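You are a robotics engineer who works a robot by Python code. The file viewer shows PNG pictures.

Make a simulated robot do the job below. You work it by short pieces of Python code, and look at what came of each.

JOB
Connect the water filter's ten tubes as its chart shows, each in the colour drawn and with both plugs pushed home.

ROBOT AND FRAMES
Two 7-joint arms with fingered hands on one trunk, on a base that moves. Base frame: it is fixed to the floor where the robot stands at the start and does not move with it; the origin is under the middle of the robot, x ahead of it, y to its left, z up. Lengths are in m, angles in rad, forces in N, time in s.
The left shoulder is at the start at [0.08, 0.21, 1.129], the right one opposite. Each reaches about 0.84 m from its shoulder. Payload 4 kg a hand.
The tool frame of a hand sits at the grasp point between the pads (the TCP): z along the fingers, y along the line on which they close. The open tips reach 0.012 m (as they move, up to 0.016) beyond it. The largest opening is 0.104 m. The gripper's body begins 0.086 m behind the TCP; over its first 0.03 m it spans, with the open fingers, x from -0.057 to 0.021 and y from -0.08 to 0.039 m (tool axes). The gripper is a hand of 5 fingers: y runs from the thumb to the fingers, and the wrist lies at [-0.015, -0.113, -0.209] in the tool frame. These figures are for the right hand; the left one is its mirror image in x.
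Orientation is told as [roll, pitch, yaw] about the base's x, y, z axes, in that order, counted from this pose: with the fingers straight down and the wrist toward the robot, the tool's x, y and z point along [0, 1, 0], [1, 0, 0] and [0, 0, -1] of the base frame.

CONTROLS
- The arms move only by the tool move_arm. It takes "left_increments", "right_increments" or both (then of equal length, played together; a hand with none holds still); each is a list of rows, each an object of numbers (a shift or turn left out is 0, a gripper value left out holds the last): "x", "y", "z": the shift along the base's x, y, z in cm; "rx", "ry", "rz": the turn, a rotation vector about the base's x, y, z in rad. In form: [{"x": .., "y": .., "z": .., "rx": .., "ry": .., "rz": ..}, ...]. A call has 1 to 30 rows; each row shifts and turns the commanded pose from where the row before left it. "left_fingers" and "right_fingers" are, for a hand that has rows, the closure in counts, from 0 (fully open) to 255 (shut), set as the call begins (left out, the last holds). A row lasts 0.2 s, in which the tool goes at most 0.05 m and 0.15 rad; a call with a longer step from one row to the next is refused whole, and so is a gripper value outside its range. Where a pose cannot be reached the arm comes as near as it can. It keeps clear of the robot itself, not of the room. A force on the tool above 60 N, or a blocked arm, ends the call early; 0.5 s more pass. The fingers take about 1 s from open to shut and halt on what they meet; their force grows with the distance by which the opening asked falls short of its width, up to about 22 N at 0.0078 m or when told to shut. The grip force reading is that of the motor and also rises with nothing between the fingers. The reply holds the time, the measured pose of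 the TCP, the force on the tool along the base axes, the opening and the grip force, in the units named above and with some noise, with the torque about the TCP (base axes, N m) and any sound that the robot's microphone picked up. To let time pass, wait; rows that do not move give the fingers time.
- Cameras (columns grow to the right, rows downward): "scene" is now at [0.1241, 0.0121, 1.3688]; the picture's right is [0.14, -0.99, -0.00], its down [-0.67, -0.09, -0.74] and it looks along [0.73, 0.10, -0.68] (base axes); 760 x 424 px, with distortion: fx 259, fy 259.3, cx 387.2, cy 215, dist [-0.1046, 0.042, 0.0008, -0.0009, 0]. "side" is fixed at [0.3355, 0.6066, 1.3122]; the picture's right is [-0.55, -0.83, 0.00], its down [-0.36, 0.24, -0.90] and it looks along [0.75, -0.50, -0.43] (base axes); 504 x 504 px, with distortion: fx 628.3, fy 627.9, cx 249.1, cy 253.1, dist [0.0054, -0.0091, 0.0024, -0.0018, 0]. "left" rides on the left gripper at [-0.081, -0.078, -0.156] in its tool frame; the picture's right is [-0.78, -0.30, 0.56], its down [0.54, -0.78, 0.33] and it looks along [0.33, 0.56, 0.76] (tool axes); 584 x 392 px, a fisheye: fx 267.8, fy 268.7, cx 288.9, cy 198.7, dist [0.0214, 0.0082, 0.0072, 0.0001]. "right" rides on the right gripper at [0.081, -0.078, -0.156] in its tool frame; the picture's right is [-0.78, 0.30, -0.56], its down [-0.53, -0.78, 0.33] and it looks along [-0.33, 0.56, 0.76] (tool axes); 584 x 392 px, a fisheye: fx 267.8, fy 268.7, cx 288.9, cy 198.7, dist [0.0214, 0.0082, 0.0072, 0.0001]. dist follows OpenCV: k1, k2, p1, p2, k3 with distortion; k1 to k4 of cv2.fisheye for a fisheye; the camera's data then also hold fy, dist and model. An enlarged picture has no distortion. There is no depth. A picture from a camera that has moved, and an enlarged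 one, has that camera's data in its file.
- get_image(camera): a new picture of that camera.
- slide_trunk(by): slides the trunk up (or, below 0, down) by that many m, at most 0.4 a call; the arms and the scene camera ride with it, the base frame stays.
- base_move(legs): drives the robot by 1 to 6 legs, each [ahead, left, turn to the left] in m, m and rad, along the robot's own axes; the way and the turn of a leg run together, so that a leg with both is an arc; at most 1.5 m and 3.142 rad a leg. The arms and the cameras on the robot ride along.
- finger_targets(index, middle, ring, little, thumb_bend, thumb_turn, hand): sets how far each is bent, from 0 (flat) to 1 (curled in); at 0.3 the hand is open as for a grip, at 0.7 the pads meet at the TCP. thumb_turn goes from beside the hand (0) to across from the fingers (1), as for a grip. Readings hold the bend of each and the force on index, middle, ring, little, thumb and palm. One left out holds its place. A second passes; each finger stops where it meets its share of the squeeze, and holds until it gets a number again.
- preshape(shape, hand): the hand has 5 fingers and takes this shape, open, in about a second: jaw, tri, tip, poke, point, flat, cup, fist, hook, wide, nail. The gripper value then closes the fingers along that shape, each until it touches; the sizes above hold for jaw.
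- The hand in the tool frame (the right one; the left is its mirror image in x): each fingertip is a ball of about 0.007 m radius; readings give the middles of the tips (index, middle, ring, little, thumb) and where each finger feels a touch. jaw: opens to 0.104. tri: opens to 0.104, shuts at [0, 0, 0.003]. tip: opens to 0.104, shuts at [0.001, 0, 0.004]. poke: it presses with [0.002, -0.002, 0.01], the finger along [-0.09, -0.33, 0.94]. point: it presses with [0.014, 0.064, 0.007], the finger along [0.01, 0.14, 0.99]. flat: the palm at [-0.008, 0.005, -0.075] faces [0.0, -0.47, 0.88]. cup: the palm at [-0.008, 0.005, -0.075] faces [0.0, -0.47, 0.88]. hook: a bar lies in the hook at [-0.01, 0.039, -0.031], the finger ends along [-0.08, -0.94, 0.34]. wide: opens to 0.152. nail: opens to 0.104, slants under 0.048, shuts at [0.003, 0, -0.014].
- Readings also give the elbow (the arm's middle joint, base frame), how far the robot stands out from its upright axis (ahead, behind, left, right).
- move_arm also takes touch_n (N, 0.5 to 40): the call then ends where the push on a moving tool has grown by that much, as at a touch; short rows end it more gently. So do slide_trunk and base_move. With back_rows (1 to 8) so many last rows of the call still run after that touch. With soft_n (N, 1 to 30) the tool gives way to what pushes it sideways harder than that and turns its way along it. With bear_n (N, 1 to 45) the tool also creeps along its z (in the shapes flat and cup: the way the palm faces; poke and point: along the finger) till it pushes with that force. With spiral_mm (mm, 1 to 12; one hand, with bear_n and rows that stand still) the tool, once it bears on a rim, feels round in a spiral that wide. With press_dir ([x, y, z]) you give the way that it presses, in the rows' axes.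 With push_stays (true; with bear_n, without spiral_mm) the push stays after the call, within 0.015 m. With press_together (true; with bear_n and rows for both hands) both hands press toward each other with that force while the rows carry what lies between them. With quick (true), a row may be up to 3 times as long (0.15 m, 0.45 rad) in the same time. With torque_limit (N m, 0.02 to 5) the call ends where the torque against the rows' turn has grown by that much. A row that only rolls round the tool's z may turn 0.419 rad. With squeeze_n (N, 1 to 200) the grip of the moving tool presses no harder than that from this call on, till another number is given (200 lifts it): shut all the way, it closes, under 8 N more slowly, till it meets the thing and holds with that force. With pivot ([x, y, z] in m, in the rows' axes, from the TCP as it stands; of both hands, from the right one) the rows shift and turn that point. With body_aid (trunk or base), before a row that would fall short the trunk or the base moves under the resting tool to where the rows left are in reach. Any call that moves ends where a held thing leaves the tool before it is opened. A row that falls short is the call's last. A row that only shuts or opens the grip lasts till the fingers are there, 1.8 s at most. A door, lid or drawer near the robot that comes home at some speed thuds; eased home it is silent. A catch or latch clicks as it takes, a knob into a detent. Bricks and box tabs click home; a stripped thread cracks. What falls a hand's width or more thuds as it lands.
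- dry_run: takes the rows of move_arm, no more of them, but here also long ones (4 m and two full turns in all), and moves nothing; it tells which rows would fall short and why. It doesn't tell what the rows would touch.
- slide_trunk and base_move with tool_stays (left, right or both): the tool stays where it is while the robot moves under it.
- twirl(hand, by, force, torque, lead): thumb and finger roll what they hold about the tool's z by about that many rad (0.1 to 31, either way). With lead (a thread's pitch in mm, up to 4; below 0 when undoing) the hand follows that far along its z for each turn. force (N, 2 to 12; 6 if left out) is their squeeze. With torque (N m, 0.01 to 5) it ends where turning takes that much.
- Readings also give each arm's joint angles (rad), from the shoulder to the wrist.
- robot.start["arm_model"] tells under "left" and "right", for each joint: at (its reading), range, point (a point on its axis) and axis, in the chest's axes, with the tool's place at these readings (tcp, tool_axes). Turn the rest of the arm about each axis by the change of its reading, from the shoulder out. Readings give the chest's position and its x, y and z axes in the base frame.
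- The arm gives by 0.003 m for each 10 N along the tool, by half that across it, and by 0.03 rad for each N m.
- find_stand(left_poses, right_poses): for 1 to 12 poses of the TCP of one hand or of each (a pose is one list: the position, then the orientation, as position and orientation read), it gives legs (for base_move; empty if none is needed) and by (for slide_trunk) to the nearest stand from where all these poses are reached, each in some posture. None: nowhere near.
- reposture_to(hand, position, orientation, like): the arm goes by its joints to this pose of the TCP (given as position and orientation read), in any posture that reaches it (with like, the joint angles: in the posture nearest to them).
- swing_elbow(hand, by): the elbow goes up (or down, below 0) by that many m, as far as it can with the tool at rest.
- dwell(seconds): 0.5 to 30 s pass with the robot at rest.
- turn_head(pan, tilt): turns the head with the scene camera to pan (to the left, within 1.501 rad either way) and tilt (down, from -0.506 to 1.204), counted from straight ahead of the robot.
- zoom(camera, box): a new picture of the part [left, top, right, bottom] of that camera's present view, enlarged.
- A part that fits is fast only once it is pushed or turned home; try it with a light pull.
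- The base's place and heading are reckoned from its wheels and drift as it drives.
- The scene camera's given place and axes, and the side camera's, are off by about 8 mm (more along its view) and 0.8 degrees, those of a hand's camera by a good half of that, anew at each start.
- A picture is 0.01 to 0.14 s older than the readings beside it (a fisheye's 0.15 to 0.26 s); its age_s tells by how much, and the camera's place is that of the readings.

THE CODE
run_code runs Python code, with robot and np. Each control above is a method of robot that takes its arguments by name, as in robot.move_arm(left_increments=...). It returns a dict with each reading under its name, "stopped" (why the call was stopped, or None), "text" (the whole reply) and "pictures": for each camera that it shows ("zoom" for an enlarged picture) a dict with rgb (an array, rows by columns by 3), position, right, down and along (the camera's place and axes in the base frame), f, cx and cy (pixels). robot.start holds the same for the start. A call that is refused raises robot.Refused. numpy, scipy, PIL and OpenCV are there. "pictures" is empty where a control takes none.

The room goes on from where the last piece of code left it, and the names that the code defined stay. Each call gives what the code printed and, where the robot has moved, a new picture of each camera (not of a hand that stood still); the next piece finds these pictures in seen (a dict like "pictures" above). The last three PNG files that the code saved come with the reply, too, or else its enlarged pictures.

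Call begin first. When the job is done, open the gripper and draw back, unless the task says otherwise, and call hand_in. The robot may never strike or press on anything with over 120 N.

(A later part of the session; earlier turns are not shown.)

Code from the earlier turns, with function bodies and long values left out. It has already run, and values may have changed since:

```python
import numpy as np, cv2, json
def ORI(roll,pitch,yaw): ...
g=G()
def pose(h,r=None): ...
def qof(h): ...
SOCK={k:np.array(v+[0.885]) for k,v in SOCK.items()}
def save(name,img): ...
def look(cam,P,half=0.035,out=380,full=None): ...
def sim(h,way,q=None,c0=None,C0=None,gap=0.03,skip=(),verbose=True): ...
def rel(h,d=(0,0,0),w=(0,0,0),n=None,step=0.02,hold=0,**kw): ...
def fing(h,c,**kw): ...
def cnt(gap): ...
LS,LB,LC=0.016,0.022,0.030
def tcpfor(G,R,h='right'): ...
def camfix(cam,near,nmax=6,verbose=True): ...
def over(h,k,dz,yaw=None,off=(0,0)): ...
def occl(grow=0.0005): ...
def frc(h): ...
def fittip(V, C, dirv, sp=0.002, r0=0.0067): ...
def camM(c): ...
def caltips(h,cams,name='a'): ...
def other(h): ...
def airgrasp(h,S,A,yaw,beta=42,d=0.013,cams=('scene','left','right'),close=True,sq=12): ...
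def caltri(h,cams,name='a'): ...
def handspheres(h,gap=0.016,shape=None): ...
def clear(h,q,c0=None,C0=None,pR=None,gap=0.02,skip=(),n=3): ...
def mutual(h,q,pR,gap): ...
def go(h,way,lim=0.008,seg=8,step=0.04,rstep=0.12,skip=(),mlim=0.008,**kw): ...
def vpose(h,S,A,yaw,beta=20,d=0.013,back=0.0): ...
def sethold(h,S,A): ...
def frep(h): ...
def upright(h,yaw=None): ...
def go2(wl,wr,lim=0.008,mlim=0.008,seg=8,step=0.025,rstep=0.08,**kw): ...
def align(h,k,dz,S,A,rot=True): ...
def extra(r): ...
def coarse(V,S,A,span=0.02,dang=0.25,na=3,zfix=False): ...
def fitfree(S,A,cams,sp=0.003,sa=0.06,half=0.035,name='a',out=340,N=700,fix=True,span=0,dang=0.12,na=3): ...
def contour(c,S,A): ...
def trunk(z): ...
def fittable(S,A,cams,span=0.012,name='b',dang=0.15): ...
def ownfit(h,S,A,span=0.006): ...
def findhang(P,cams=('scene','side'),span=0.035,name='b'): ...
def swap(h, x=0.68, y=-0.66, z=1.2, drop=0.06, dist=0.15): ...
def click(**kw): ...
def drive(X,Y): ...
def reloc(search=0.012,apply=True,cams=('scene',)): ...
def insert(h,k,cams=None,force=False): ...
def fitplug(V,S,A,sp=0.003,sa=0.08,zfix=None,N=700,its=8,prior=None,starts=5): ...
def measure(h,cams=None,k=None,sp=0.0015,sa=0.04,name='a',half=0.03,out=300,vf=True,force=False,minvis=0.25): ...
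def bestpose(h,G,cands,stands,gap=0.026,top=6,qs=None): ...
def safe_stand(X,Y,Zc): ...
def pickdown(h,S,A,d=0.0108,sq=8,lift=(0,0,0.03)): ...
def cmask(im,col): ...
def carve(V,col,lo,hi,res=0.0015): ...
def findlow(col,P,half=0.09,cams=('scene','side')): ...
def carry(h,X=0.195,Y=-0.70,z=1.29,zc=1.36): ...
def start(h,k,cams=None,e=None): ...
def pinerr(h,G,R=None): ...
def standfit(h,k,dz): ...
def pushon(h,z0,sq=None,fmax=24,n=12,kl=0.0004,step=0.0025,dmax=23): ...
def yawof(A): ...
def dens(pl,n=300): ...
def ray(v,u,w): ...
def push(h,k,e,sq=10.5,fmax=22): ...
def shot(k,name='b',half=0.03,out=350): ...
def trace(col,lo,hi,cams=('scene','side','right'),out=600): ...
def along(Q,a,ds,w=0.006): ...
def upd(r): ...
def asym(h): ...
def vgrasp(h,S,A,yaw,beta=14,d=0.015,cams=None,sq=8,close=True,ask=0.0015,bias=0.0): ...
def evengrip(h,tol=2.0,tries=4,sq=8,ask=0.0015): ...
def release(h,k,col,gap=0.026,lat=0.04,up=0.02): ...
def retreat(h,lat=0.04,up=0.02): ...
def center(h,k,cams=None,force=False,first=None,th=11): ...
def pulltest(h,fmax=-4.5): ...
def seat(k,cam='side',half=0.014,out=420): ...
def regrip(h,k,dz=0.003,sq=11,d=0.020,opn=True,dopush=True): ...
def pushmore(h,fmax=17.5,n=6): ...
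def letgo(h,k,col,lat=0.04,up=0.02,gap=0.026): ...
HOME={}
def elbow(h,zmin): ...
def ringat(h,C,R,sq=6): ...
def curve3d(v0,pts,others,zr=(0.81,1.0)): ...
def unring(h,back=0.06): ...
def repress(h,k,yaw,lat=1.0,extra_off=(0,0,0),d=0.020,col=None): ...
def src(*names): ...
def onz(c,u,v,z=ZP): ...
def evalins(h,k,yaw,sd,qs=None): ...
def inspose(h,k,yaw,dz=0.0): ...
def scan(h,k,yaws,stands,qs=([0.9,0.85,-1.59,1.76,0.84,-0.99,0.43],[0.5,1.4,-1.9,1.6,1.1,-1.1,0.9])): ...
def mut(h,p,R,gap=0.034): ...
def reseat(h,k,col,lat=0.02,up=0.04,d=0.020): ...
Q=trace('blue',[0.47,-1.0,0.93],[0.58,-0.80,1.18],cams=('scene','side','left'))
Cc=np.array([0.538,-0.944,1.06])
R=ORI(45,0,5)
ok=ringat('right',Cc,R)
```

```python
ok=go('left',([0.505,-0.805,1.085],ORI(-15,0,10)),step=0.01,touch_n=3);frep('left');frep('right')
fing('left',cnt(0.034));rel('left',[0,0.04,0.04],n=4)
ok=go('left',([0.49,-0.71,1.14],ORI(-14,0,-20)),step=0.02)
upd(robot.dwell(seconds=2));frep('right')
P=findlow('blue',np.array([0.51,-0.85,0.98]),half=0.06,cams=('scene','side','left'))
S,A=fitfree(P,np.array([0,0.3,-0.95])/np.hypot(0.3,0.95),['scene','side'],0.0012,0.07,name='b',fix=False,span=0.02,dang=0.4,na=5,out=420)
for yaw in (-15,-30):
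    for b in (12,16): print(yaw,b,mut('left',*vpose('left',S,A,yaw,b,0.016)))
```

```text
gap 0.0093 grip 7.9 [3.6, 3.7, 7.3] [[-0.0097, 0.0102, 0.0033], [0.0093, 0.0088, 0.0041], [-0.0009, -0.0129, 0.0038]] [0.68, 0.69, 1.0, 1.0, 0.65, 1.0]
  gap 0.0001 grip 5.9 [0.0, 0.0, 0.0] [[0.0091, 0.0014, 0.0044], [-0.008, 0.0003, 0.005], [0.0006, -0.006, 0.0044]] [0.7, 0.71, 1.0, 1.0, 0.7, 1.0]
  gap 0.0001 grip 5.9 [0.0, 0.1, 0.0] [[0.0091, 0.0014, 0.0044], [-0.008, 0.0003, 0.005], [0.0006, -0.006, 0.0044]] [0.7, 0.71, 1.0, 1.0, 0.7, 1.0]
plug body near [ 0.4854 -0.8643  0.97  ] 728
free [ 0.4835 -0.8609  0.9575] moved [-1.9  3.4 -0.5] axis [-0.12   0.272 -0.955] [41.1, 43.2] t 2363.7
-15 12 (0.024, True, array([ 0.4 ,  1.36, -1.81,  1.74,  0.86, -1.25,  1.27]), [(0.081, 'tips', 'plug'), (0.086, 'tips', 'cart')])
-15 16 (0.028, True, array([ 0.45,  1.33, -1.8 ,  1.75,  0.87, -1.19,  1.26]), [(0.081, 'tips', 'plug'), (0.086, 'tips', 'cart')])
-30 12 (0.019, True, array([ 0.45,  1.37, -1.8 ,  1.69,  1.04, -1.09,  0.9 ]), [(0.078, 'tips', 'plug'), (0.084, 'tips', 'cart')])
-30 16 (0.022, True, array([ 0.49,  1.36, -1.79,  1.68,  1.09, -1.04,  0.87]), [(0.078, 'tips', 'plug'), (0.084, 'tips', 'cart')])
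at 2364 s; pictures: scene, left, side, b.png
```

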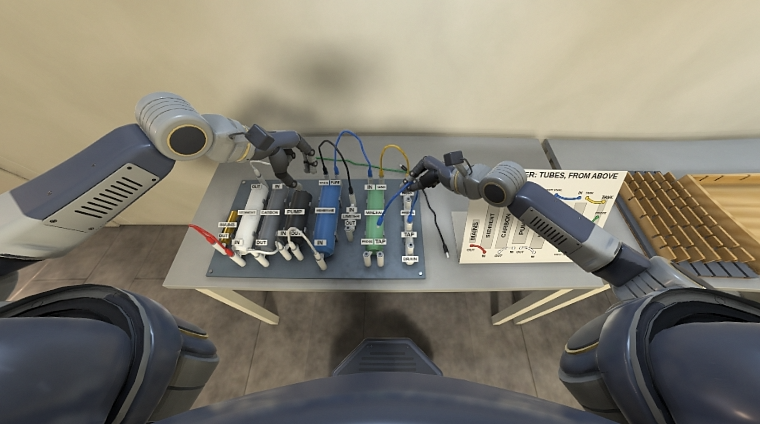

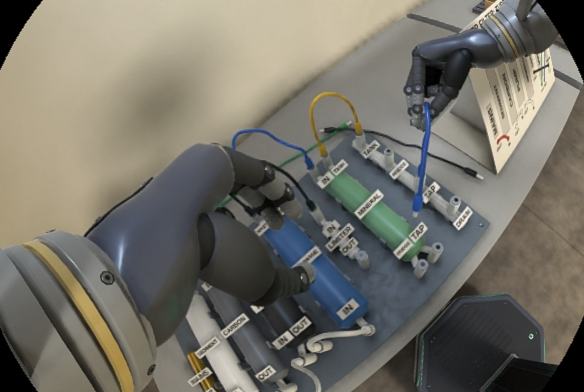

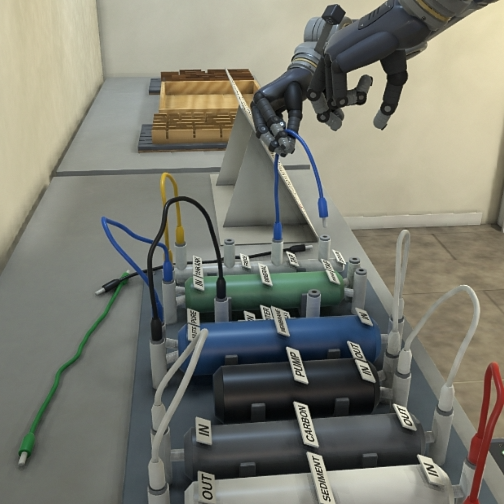

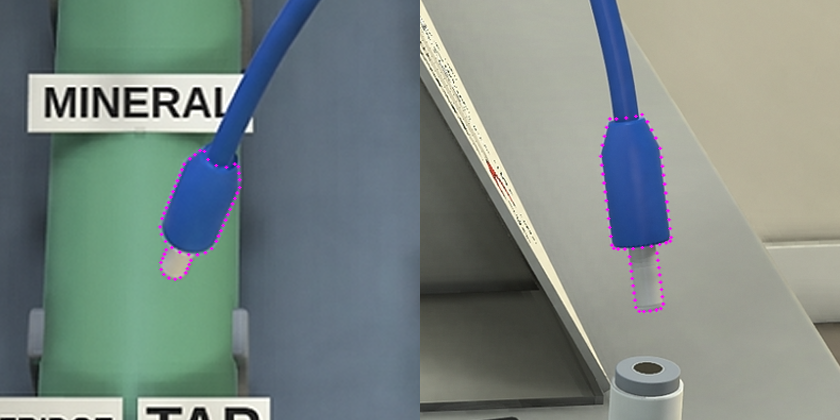

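```python
p,R=vpose('left',S,A,-12,14,0.016,0.04)
ok=go('left',(p+[0,0.01,0.08],R),step=0.02)
if ok: ok=vgrasp('left',S,A,-12,beta=14,d=0.016);print(ok)
if ok:
    rel('right',[0,0,-0.008],n=2)
    ok=unring('right');frep('left');frep('right');print(ok,frc('right'))
```

```text
free [ 0.484 -0.862  0.957] moved [ 0.5 -1.1 -0.5] axis [-0.121  0.26  -0.958] [40.7, 26.2, 44.8] t 2366.8
free [ 0.4841 -0.8621  0.957 ] moved [ 0.2 -0.1 -0. ] axis [-0.124  0.261 -0.957] [8.7, 31.4, 46.7] t 2368.3
  G-pinch in tool mm [-2.6 -0.7 -2. ]
free [ 0.4841 -0.8622  0.9569] moved [ 0.  -0.1 -0.1] axis [-0.122  0.262 -0.957] [6.0, 30.8, 47.4] t 2369.0
  G-pinch in tool mm [ 0.4  0.4 -0.8]
  gap 0.0029 grip 7.6 [3.4, 3.8, 7.1] [[-0.0086, 0.0081, 0.0046], [0.01, 0.0073, 0.0049], [0.0004, -0.0123, 0.0031]] [0.69, 0.7, 1.0, 1.0, 0.68, 1.0]
  asym 0.1
left tilt [-11.8  12.5] inhand [ 3.  -3.3 20.3] [ 0.18 -0.06  0.98] {'scene': 21.7, 'left': 21.4, 'right': 8.4, 'side': 28.7} [ 0.4807 -0.8593  0.941 ] 
True
  gap 0.0041 grip 7.9 [4.4, 4.5, 7.8] [[-0.0091, 0.0076, 0.0048], [0.01, 0.0073, 0.0049], [0.0009, -0.0123, 0.003]] [0.7, 0.7, 1.0, 1.0, 0.67, 1.0]
  gap 0.0344 grip 0.0 [0.1, 0.0, 0.0] [[0.009, 0.025, 0.0043], [-0.0087, 0.0239, 0.0037], [-0.0004, -0.025, 0.0024]] [0.56, 0.56, 0.95, 0.96, 0.57, 1.0]
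True [-0.2714 -0.1278  1.6   ]
at 2378 s; pictures: scene, right, left, side, a.png
```

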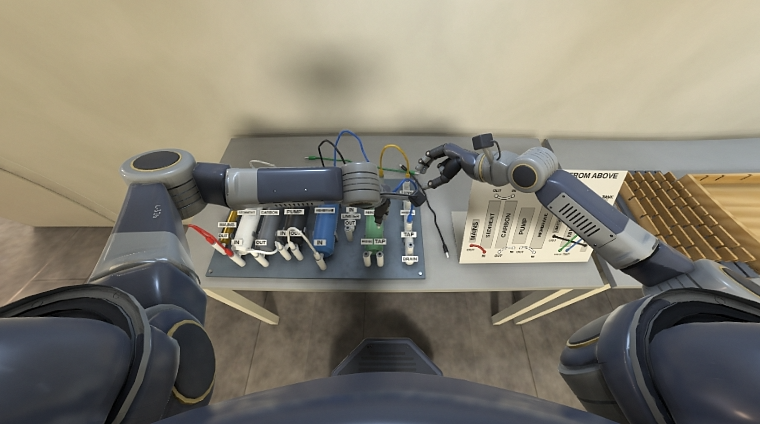

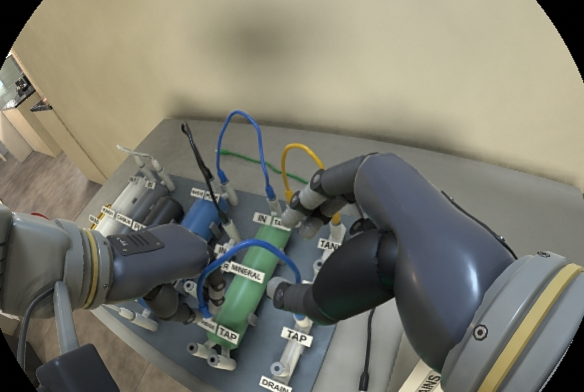

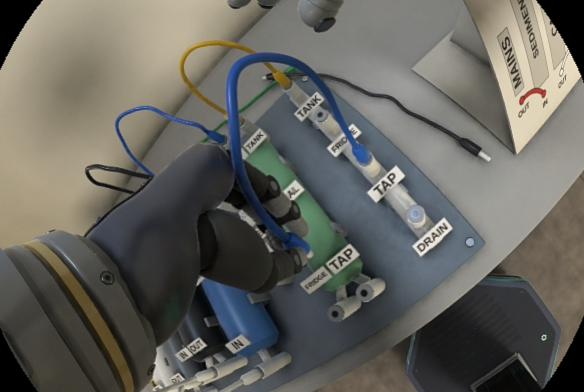

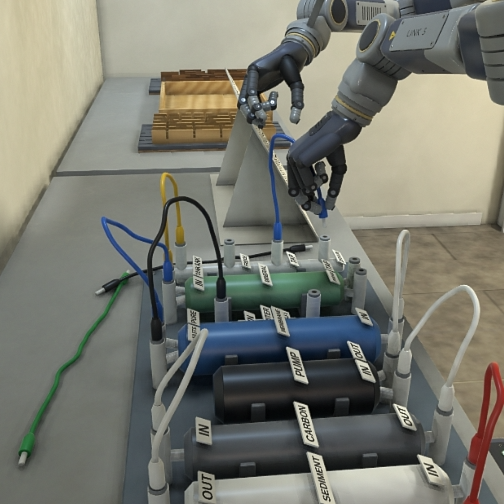

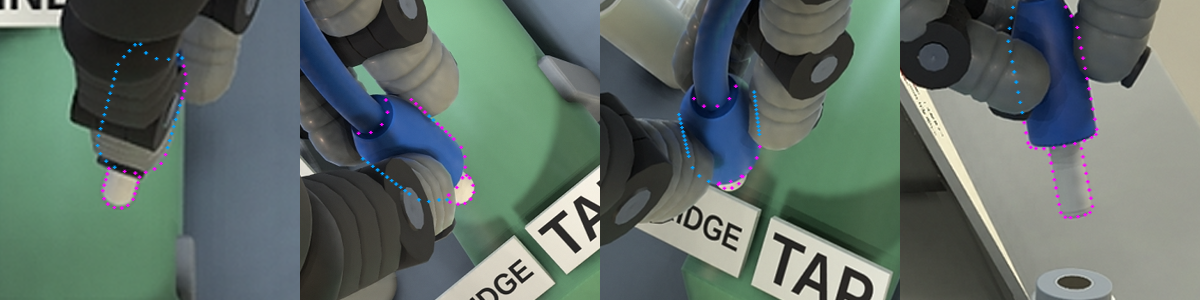

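```python
ok=go('right',([0.50,-1.03,1.13],ORI(35,0,10)),step=0.02,touch_n=3)
sim('left',[over('left','minT',0.045,-5,off=(0.02,0)),over('left','minT',0.0,-5)],skip=('minT',))
if ok: ok=go('left',over('left','minT',0.045,-5,off=(0.02,0)),step=0.01,rstep=0.06,touch_n=4);frep('left')
if ok:
    measure('left',sp=0.002,sa=0.08,name='c')
    ok=go('left',over('left','minT',0.02,-5),step=0.01,lim=0.003)
if ok: ok=insert('left','minT');print(ok)
if ok: pushmore('left',fmax=16.5,n=4)
shot('minT')
```

```text
l [ 0.453 -0.862  0.967] ok [ 0.6   1.17 -1.99  2.02  0.29 -1.24  1.72] elb [ 0.35 -0.5   1.2 ] [('tips-sock', 0.076), ('tips-cart', 0.082), ('tips-plug', 0.086)]
l [ 0.433 -0.862  0.922] ok [ 0.62  1.07 -2.13  1.97  0.12 -1.21  1.8 ] elb [ 0.33 -0.51  1.18] [('tips-cart', 0.037), ('tips-sock', 0.04), ('hand-sock', 0.054)]
  gap 0.004 grip 8.0 [4.5, 5.5, 8.1] [[-0.0091, 0.0076, 0.0048], [0.01, 0.0073, 0.0049], [0.0009, -0.0123, 0.003]] [0.7, 0.7, 1.0, 1.0, 0.67, 1.0]
left tilt [ 0.9 -2.8] inhand [ 3.2 -2.8 18.5] [ 0.13 -0.05  0.99] {'left': 15.3, 'right': 19.0, 'side': 32.3} [ 0.451  -0.863   0.9311] 
left tilt [-1.6  0.5] inhand [ 3.  -1.5 17.3] [ 0.14 -0.07  0.99] {'left': 14.0, 'right': 14.7, 'side': 37.7} ('tip-hole mm', array([-0.5, -0.3, 10.9]))  le[ 0.8 -0.7] ri[-0.1  0.2] si[0.1 0.5]
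left tilt [-0.6 -0.3] inhand [ 1.5 -3.3 17.5] [ 0.13 -0.08  0.99] {'left': 21.9, 'right': 9.7, 'side': 37.0} ('tip-hole mm', array([ 0. , -1.8,  2.1]))  le[ 0.6 -0.2] riNone si[0.2 0.6]
left tilt [-0.5 -2. ] inhand [ 0.7 -3.4 18.2] [ 0.1  -0.07  0.99] {'scene': 5.6, 'left': 28.6, 'right': 15.4, 'side': 33.5} ('tip-hole mm', array([-0.8, -1.7,  3.6]))  scNone le[0.2 0.4] ri[-0.2  0.4] si[0.2 0.4]
left tilt [ 0.4 -0. ] inhand [ 2.6 -2.1 18.5] [ 0.11 -0.07  0.99] {'scene': 1.8, 'left': 28.7, 'right': 15.4, 'side': 37.4} ('tip-hole mm', array([0.1, 1.3, 3.1]))  scNone le[ 0.2 -0.2] ri[-0.3  0.2] si[0.1 0.4]
left tilt [ 0.2 -0.1] inhand [ 2.8 -2.2 18.5] [ 0.1  -0.07  0.99] {'left': 25.5, 'right': 12.9, 'side': 37.3} ('tip-hole mm', array([0.1, 1.4, 3.1]))  le[ 0.4 -0.2] ri[-0.2  0.2] si[0.2 0.4]
False
at 2388 s; pictures: scene, right, left, side, c.png, a.png, b.png
```

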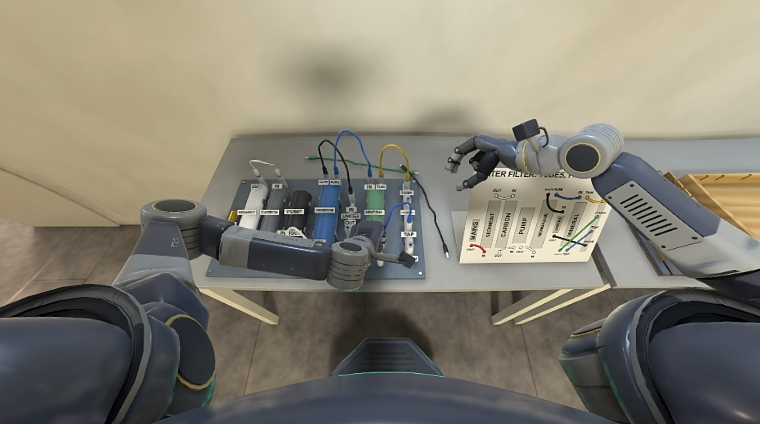

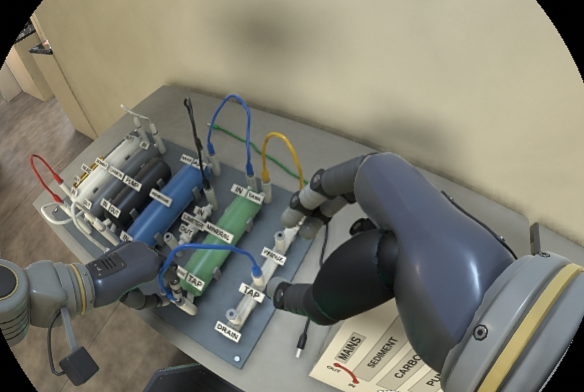

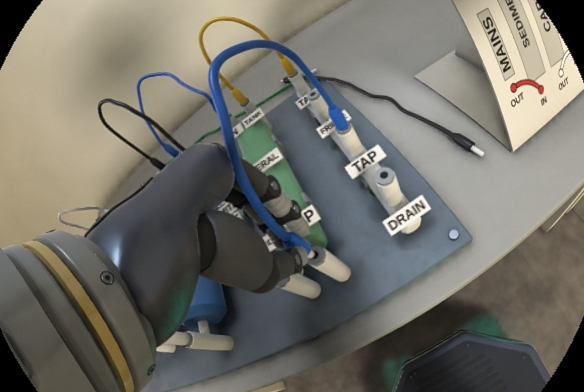

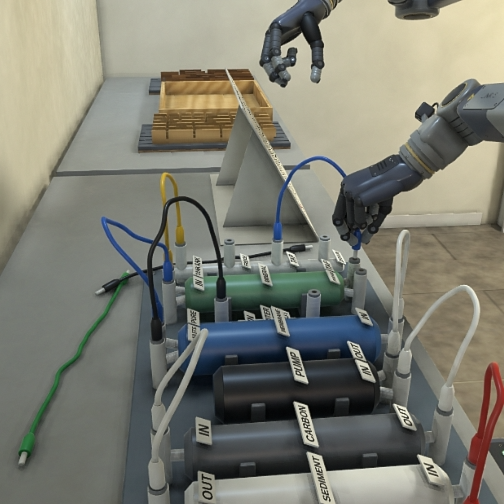

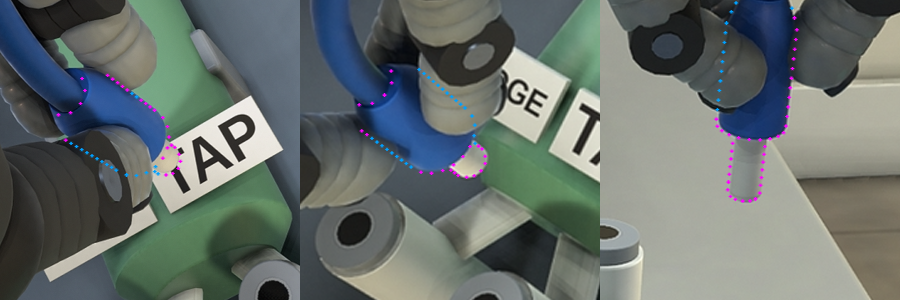

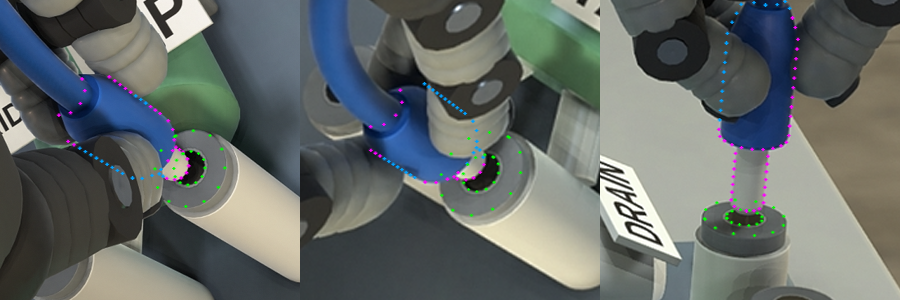

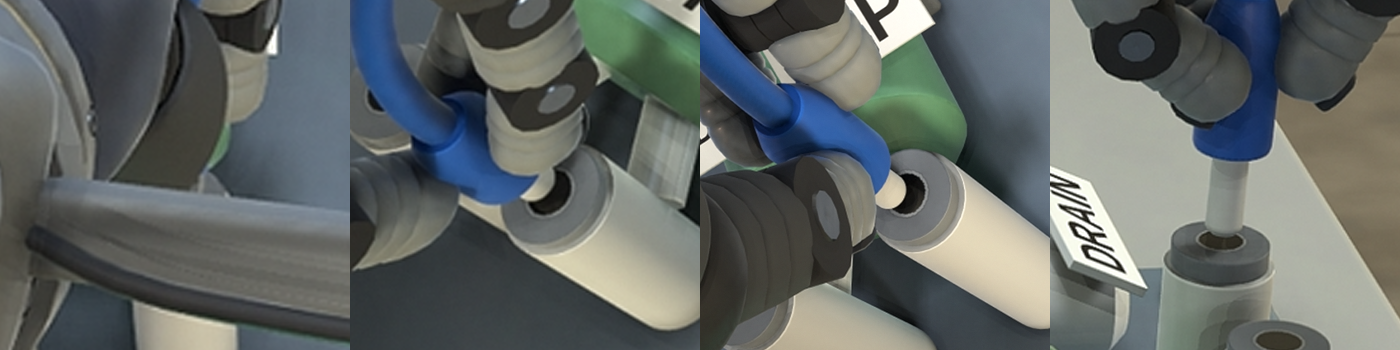

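```python
def nudge(h,k,n=4,tol=0.001,cams=None):
    for i in range(n):
        S,A=measure(h,cams,k,sp=0.0012,sa=0.03);e=S+A*LS-SOCK[k]
        if sorted(g.sc)[-2]<11: print('poor');return None
        if np.linalg.norm(e[:2])<tol: return e
        rel(h,[-e[0],-e[1],0],n=1,hold=3)
    return None
e=nudge('left','minT');print(e)
if e is not None:
    ok=push('left','minT',e);print(ok)
    if ok: pushmore('left',fmax=16.5,n=4)
shot('minT')
```

```text
left tilt [0.2 0.3] inhand [ 2.8 -2.1 18.6] [ 0.11 -0.08  0.99] {'left': 25.7, 'right': 13.1, 'side': 36.6} ('tip-hole mm', array([0.2, 1.5, 3. ]))  le[ 0.4 -0.2] ri[-0.2  0.2] si[0.3 0.4]
left tilt [0.3 0.1] inhand [ 2.3 -2.6 18.3] [ 0.11 -0.07  0.99] {'left': 25.4, 'right': 12.2, 'side': 38.4} ('tip-hole mm', array([ 0.2, -0.2,  2.7]))  le[ 0.5 -0.1] ri[-0.1  0.3] si[0.3 0.5]
[ 0.0002 -0.0002  0.0027]
  in 6.5 [0.3 0.3 3.7]
  gap 0.0032 grip 10.7 [6.8, 8.7, 11.3] [[-0.0097, 0.0066, 0.0037], [0.0083, 0.0084, 0.004], [0.0, -0.0113, 0.004]] [0.69, 0.7, 1.0, 1.0, 0.68, 1.0]
  >> heard: snap
  push 9.6:3.6(-0,1) 11.6:5.0(-0,1) 11.3:8.0(-0,1) 13.8:10.4(0,0) 13.6:13.0(-0,1) 17.7:10.1(0,2) SNAP [ 0.2  1.7 10.1]
  gap 0.0032 grip 10.3 [6.8, 9.3, 12.0] [[-0.0097, 0.0072, 0.0034], [0.0083, 0.0084, 0.004], [0.0, -0.0113, 0.004]] [0.69, 0.7, 1.0, 1.0, 0.68, 1.0]
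True
  more 1.4:12.8 -0.9:14.9 -0.7:14.8 -3.7:15.5
  gap 0.0029 grip 10.4 [8.2, 7.5, 12.2] [[-0.0098, 0.0081, 0.004], [0.0092, 0.0076, 0.0028], [0.0, -0.0096, 0.003]] [0.69, 0.7, 1.0, 1.0, 0.68, 1.0]
at 2400 s; pictures: scene, left, side, a.png, b.png
```

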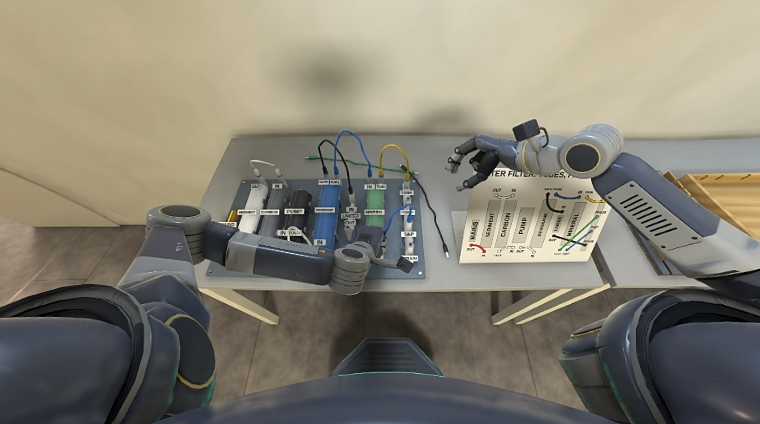

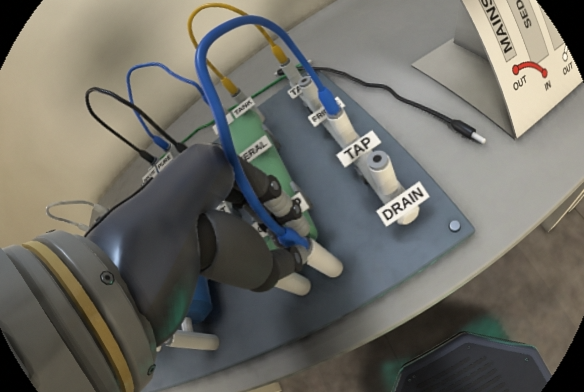

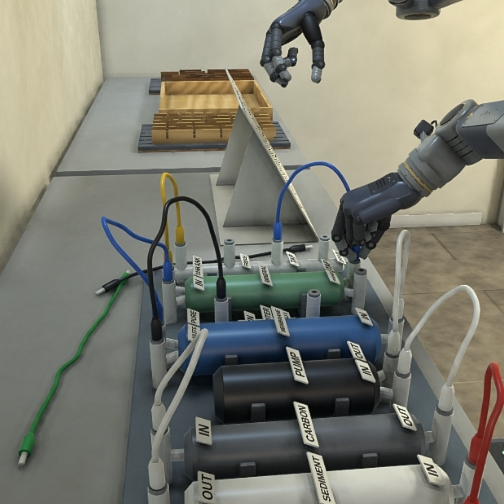

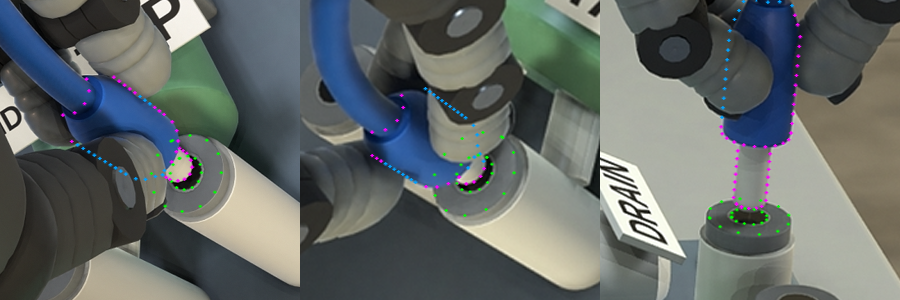

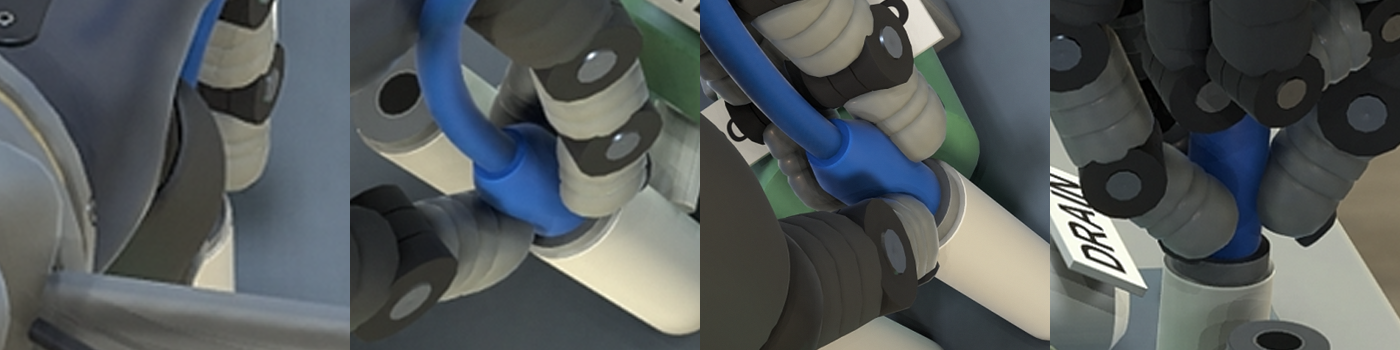

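```python
ok=letgo('left','minT','blue',lat=0.035,up=0.035);HOME['minT']=1
if ok: ok=go('left',[(pose('left')[0]+[0.0,0.02,0.08],None),([0.50,-0.76,1.17],ORI(-5,0,-15))],step=0.02,touch_n=4)
print(ok)
save('b',np.hstack([seat(k,c,out=300) for k,c in (('minT','side'),('minT','scene'),('TAP','side'),('TAP','scene'))]))
```

```text
True
at 2417 s; pictures: scene, left, side, c.png, b.png
```

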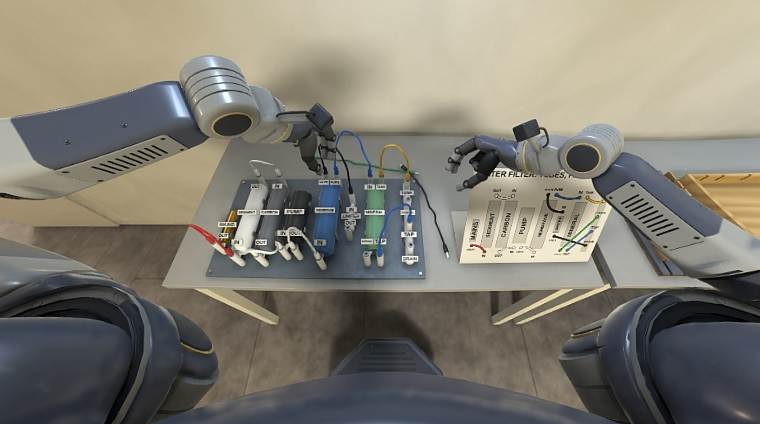

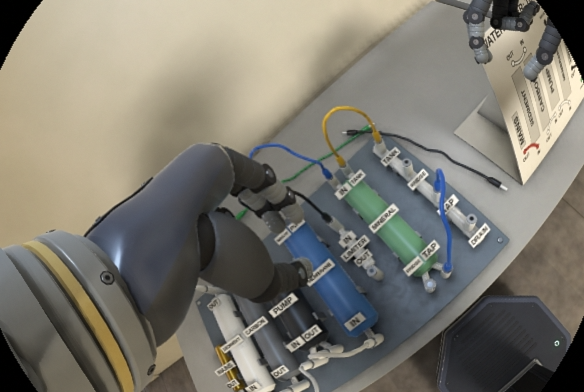

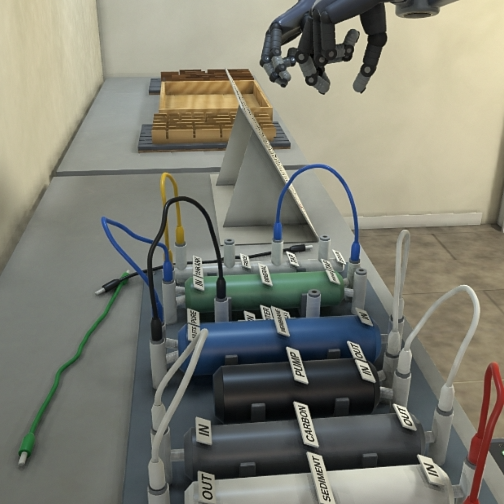

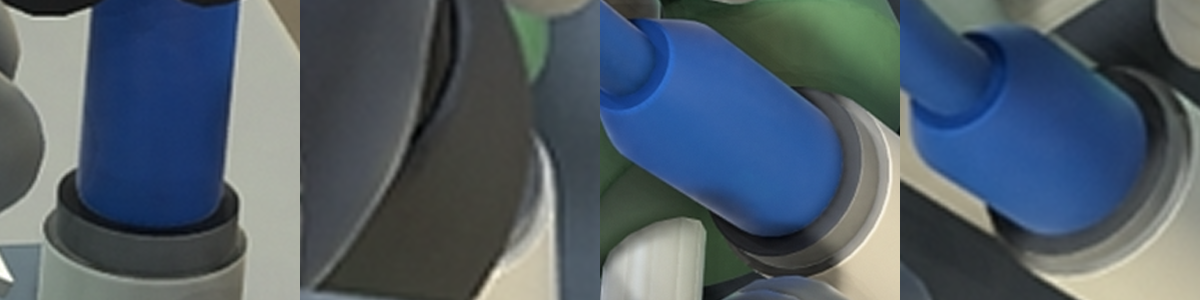

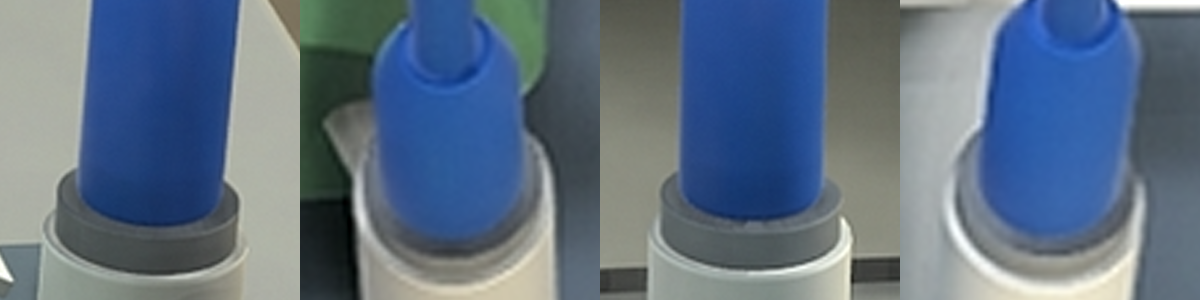

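```python
scan('right','FRIDGE',(-10,0,10,20),[[0.05,-0.84,1.32],[0.05,-0.88,1.36],[0.10,-0.84,1.32]])
ok=go2(([0.50,-0.78,1.20],ORI(-5,0,-15)),([0.50,-1.14,1.27],ORI(25,0,15)))
print(ok,safe_stand(0.23,-0.68,1.31),safe_stand(0.23,-0.68,1.27))
if ok and safe_stand(0.23,-0.68,1.31):
    drive(0.04,-0.68);drive(0.23,-0.68);reloc(0.02)
    if safe_stand(0.23,-0.68,1.27): trunk(1.27)
    reloc(0.008)
S,A=fittable([0.878,-0.57],[0.1,1],['scene','side'],span=0.015);print(yawof(A))
R=ORI(0,0,yawof(A));T=tcpfor(S-A*0.010,R,'left')
sim('left',[(T+[-0.05,0.0,0.30],R),(T+[0,0.0,0.12],R),(T,R)])
```

```text
r FRIDGE  -10  0.080  0.080 | 0.080  0.080 | 0.080  0.080 |
r FRIDGE    0  0.065  0.071 | 0.066  0.071 | 0.065  0.071 |
r FRIDGE   10  0.041  0.048 | 0.042  0.051 | 0.041  0.051 |
r FRIDGE   20  0.017  0.022 | 0.018  0.024 | 0.018  0.026 |
True True True
robot [ 0.0404 -0.6759  0.    ] 0.37
robot [ 0.2271 -0.6814  0.    ] -0.09
reloc n 3 shift mm [ 0.6 -0.3] deg -0.15 res 0.13
reloc n 4 shift mm [ 0. -0.] deg -0.01 res 0.11
table plug [ 0.8763 -0.5735  0.8089] moved [-1.7 -3.5 -0.1] [0.023 1.    0.002] [49.1, 59.7]
-1.3413506637430497
l [ 0.828 -0.583  1.112] ok [ 0.53  1.7  -1.54  1.47  1.16 -1.24  1.01] elb [ 0.56 -0.31  1.31] [('hand-wall', 0.161), ('tips-wall', 0.168), ('tips-plug', 0.209)]
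l [ 0.878 -0.583  0.932] ok [ 0.4   1.37 -1.76  1.15  0.9  -0.9   1.03] elb [ 0.58 -0.34  1.21] [('hand-wall', 0.111), ('tips-wall', 0.118), ('hand-plug', 0.126)]
l [ 0.878 -0.583  0.812] ok [ 0.29  1.15 -1.84  0.87  0.75 -0.67  1.09] elb [ 0.57 -0.38  1.15] [('hand-table', 0.015), ('hand-plug', 0.06), ('arm-plug', 0.064)]
at 2425 s; pictures: scene, right, left, side, b.png
```

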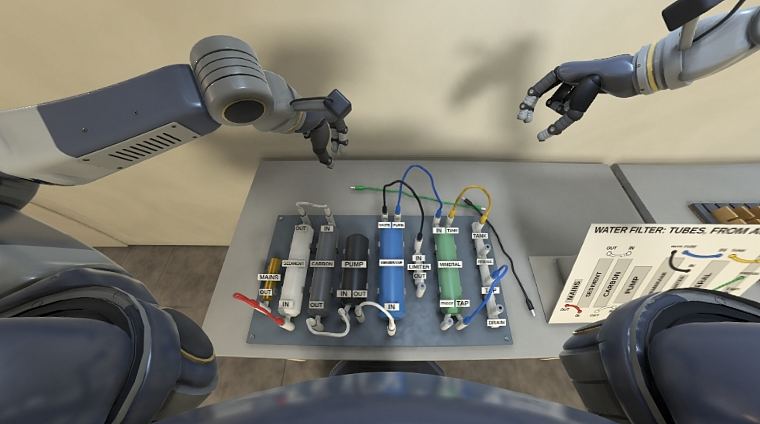

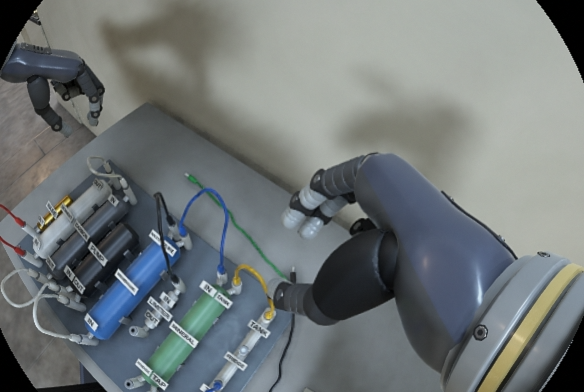

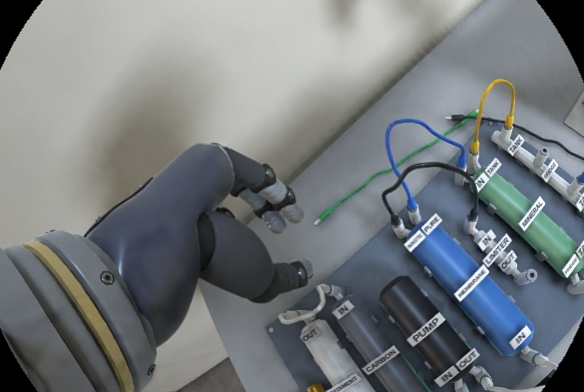

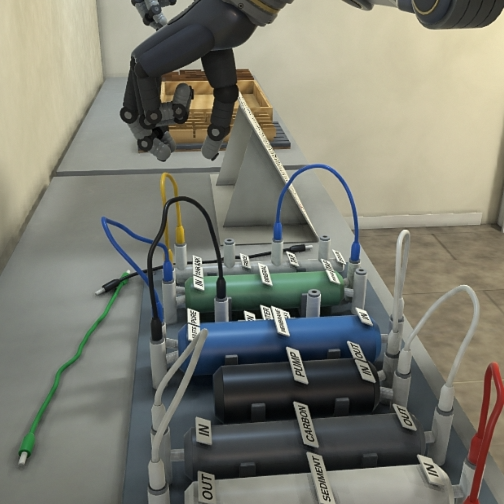

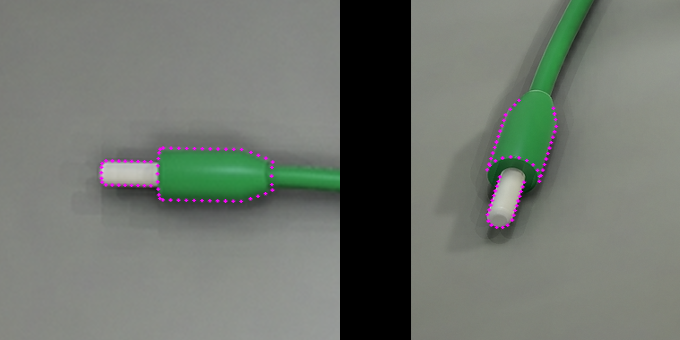

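```python
fing('left',cnt(0.028))
ok=go('left',[(T+[-0.03,0.0,0.30],R),(T+[0,0.0,0.12],R),(T+[0,0,0.02],R)],step=0.03,lim=0.002)
if ok:
    S2,A2=ownfit('left',S,A);im=g.ims[0];e=pinerr('left',S2-A2*0.010)
    if np.linalg.norm(e[:2])<0.007: rel('left',[e[0],e[1],0],n=1,hold=1)
    S2,A2=ownfit('left',S2,A2,span=0.003);save('a',np.hstack([im,g.ims[0]]));pinerr('left',S2-A2*0.010)
```

```text
own fit moved [ 1.9 -2.4  0. ] [47.1]
  G-pinch in tool mm [ 0.8 -0.1 20.5]
own fit moved [-1.5  1.1  0. ] [39.2]
  G-pinch in tool mm [-0.2 -0.9 18.3]
at 2431 s; pictures: scene, left, side, a.png
```

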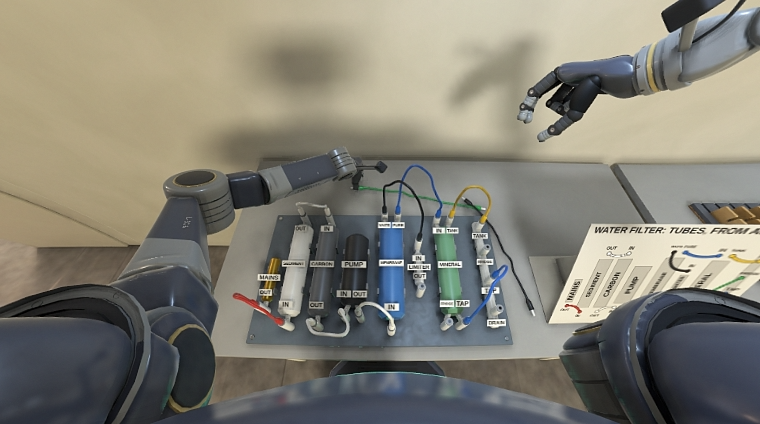

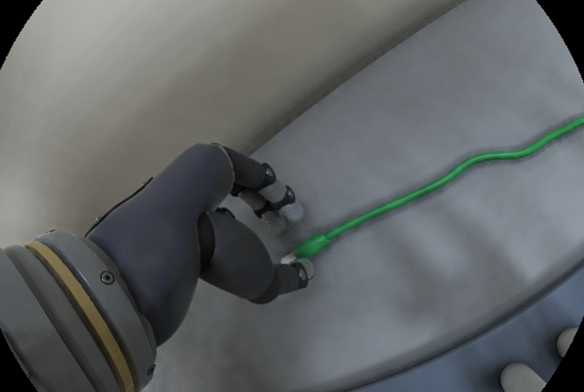

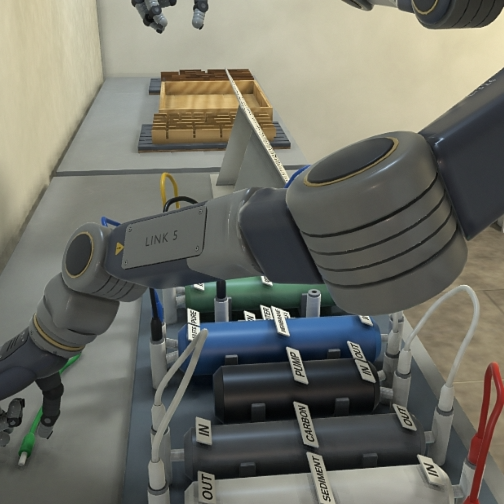

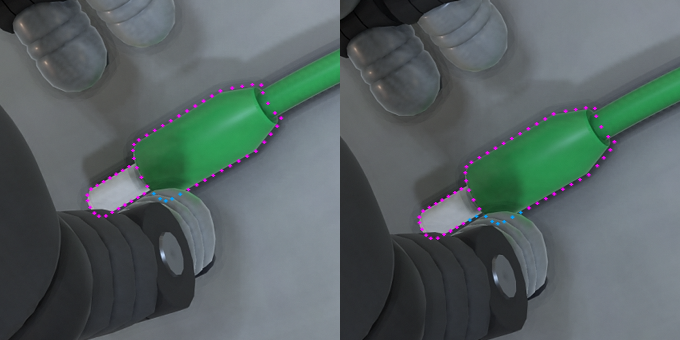

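```python
ok=pickdown('left',S2,A2,d=0.0098);print(ok)
f=g.r['left_finger forces']
if ok and min(f[:2])>2:
    p,R=pose('left')
    ok=go('left',(p+[0.015,0.06,0.08],R),step=0.012,touch_n=3);frep('left')
    save('b',look('scene',[0.82,-0.92,0.81],0.12,500)['rgb'])
```

```text
own fit moved [-0.   0.1  0. ] [43.1]
  G-pinch in tool mm [ 0.1 -0.9 18.3]
STOP stopped in row 7 (left hand): the force on the tool changed by as much as was asked; the commanded pose now lies on the row's line, as far along as the tool got
  touch [ 0.8791 -0.5828  0.812 ] [0.1, 0.1, 0.1, 0.0, 0.0, 0.1]
  pinch z 0.8089
  gap 0.0077 grip 8.1 [5.7, 3.0, 7.3] [[-0.0088, 0.0081, 0.0047], [0.0097, 0.0099, 0.0041], [0.0003, -0.0141, 0.0029]] [0.68, 0.68, 0.98, 0.99, 0.65, 1.0]
  gap 0.0064 grip 8.3 [4.2, 3.3, 7.5] [[-0.0088, 0.0081, 0.0047], [0.0089, 0.0115, 0.0048], [0.0003, -0.0141, 0.0029]] [0.68, 0.67, 1.0, 1.0, 0.66, 1.0]
True
  gap 0.0072 grip 7.8 [4.4, 3.5, 7.9] [[-0.0082, 0.0095, 0.0046], [0.0089, 0.0115, 0.0048], [0.0003, -0.0141, 0.0029]] [0.67, 0.67, 1.0, 1.0, 0.65, 1.0]
at 2442 s; pictures: scene, left, side, a.png, b.png
```

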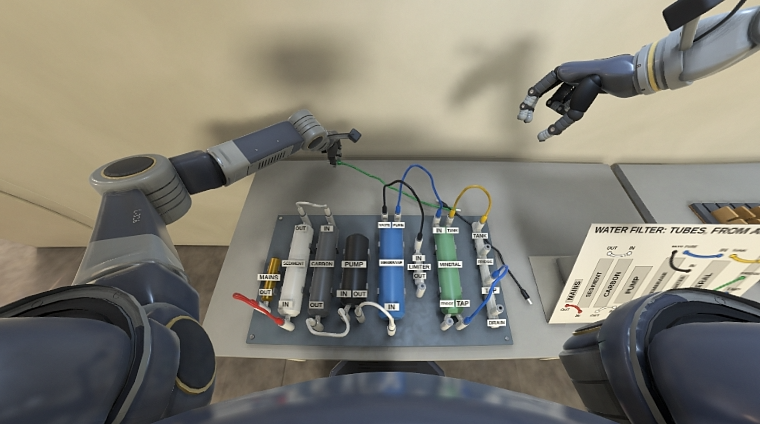

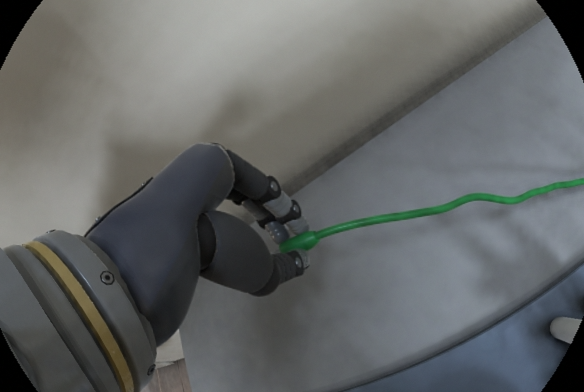

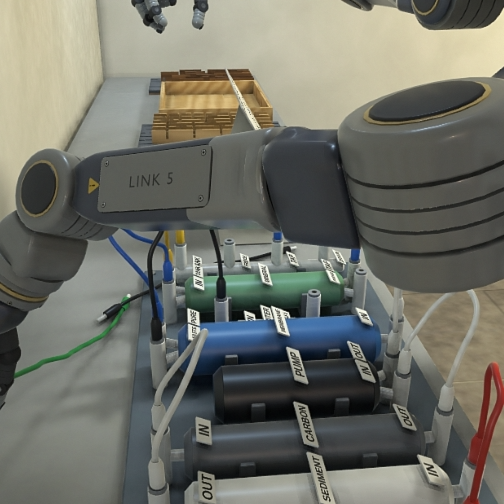

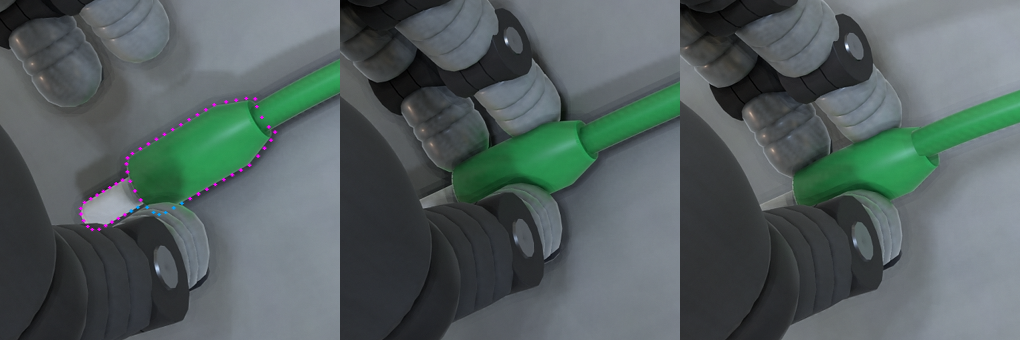

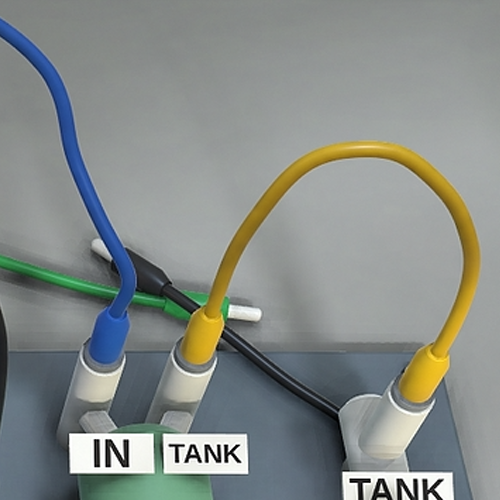

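```python
R=ORI(0,0,-5)
ok=go('left',[([0.895,-0.61,1.02],R)],step=0.02);trunk(1.34)
ok=ok and go('left',[([0.885,-0.72,1.115],R),([0.87,-0.785,1.16],R),([0.865,-0.795,1.23],R)],step=0.015);frep('left')
save('b',np.hstack([look(c,[0.82,-0.88,0.85],0.10,500)['rgb'] for c in ('scene','side','right')]))
```

```text
gap 0.0061 grip 8.2 [4.6, 3.2, 7.6] [[-0.0076, 0.0075, 0.0041], [0.008, 0.01, 0.0033], [0.0001, -0.0144, 0.0024]] [0.67, 0.68, 1.0, 1.0, 0.66, 1.0]
at 2455 s; pictures: scene, right, left, side, b.png
```

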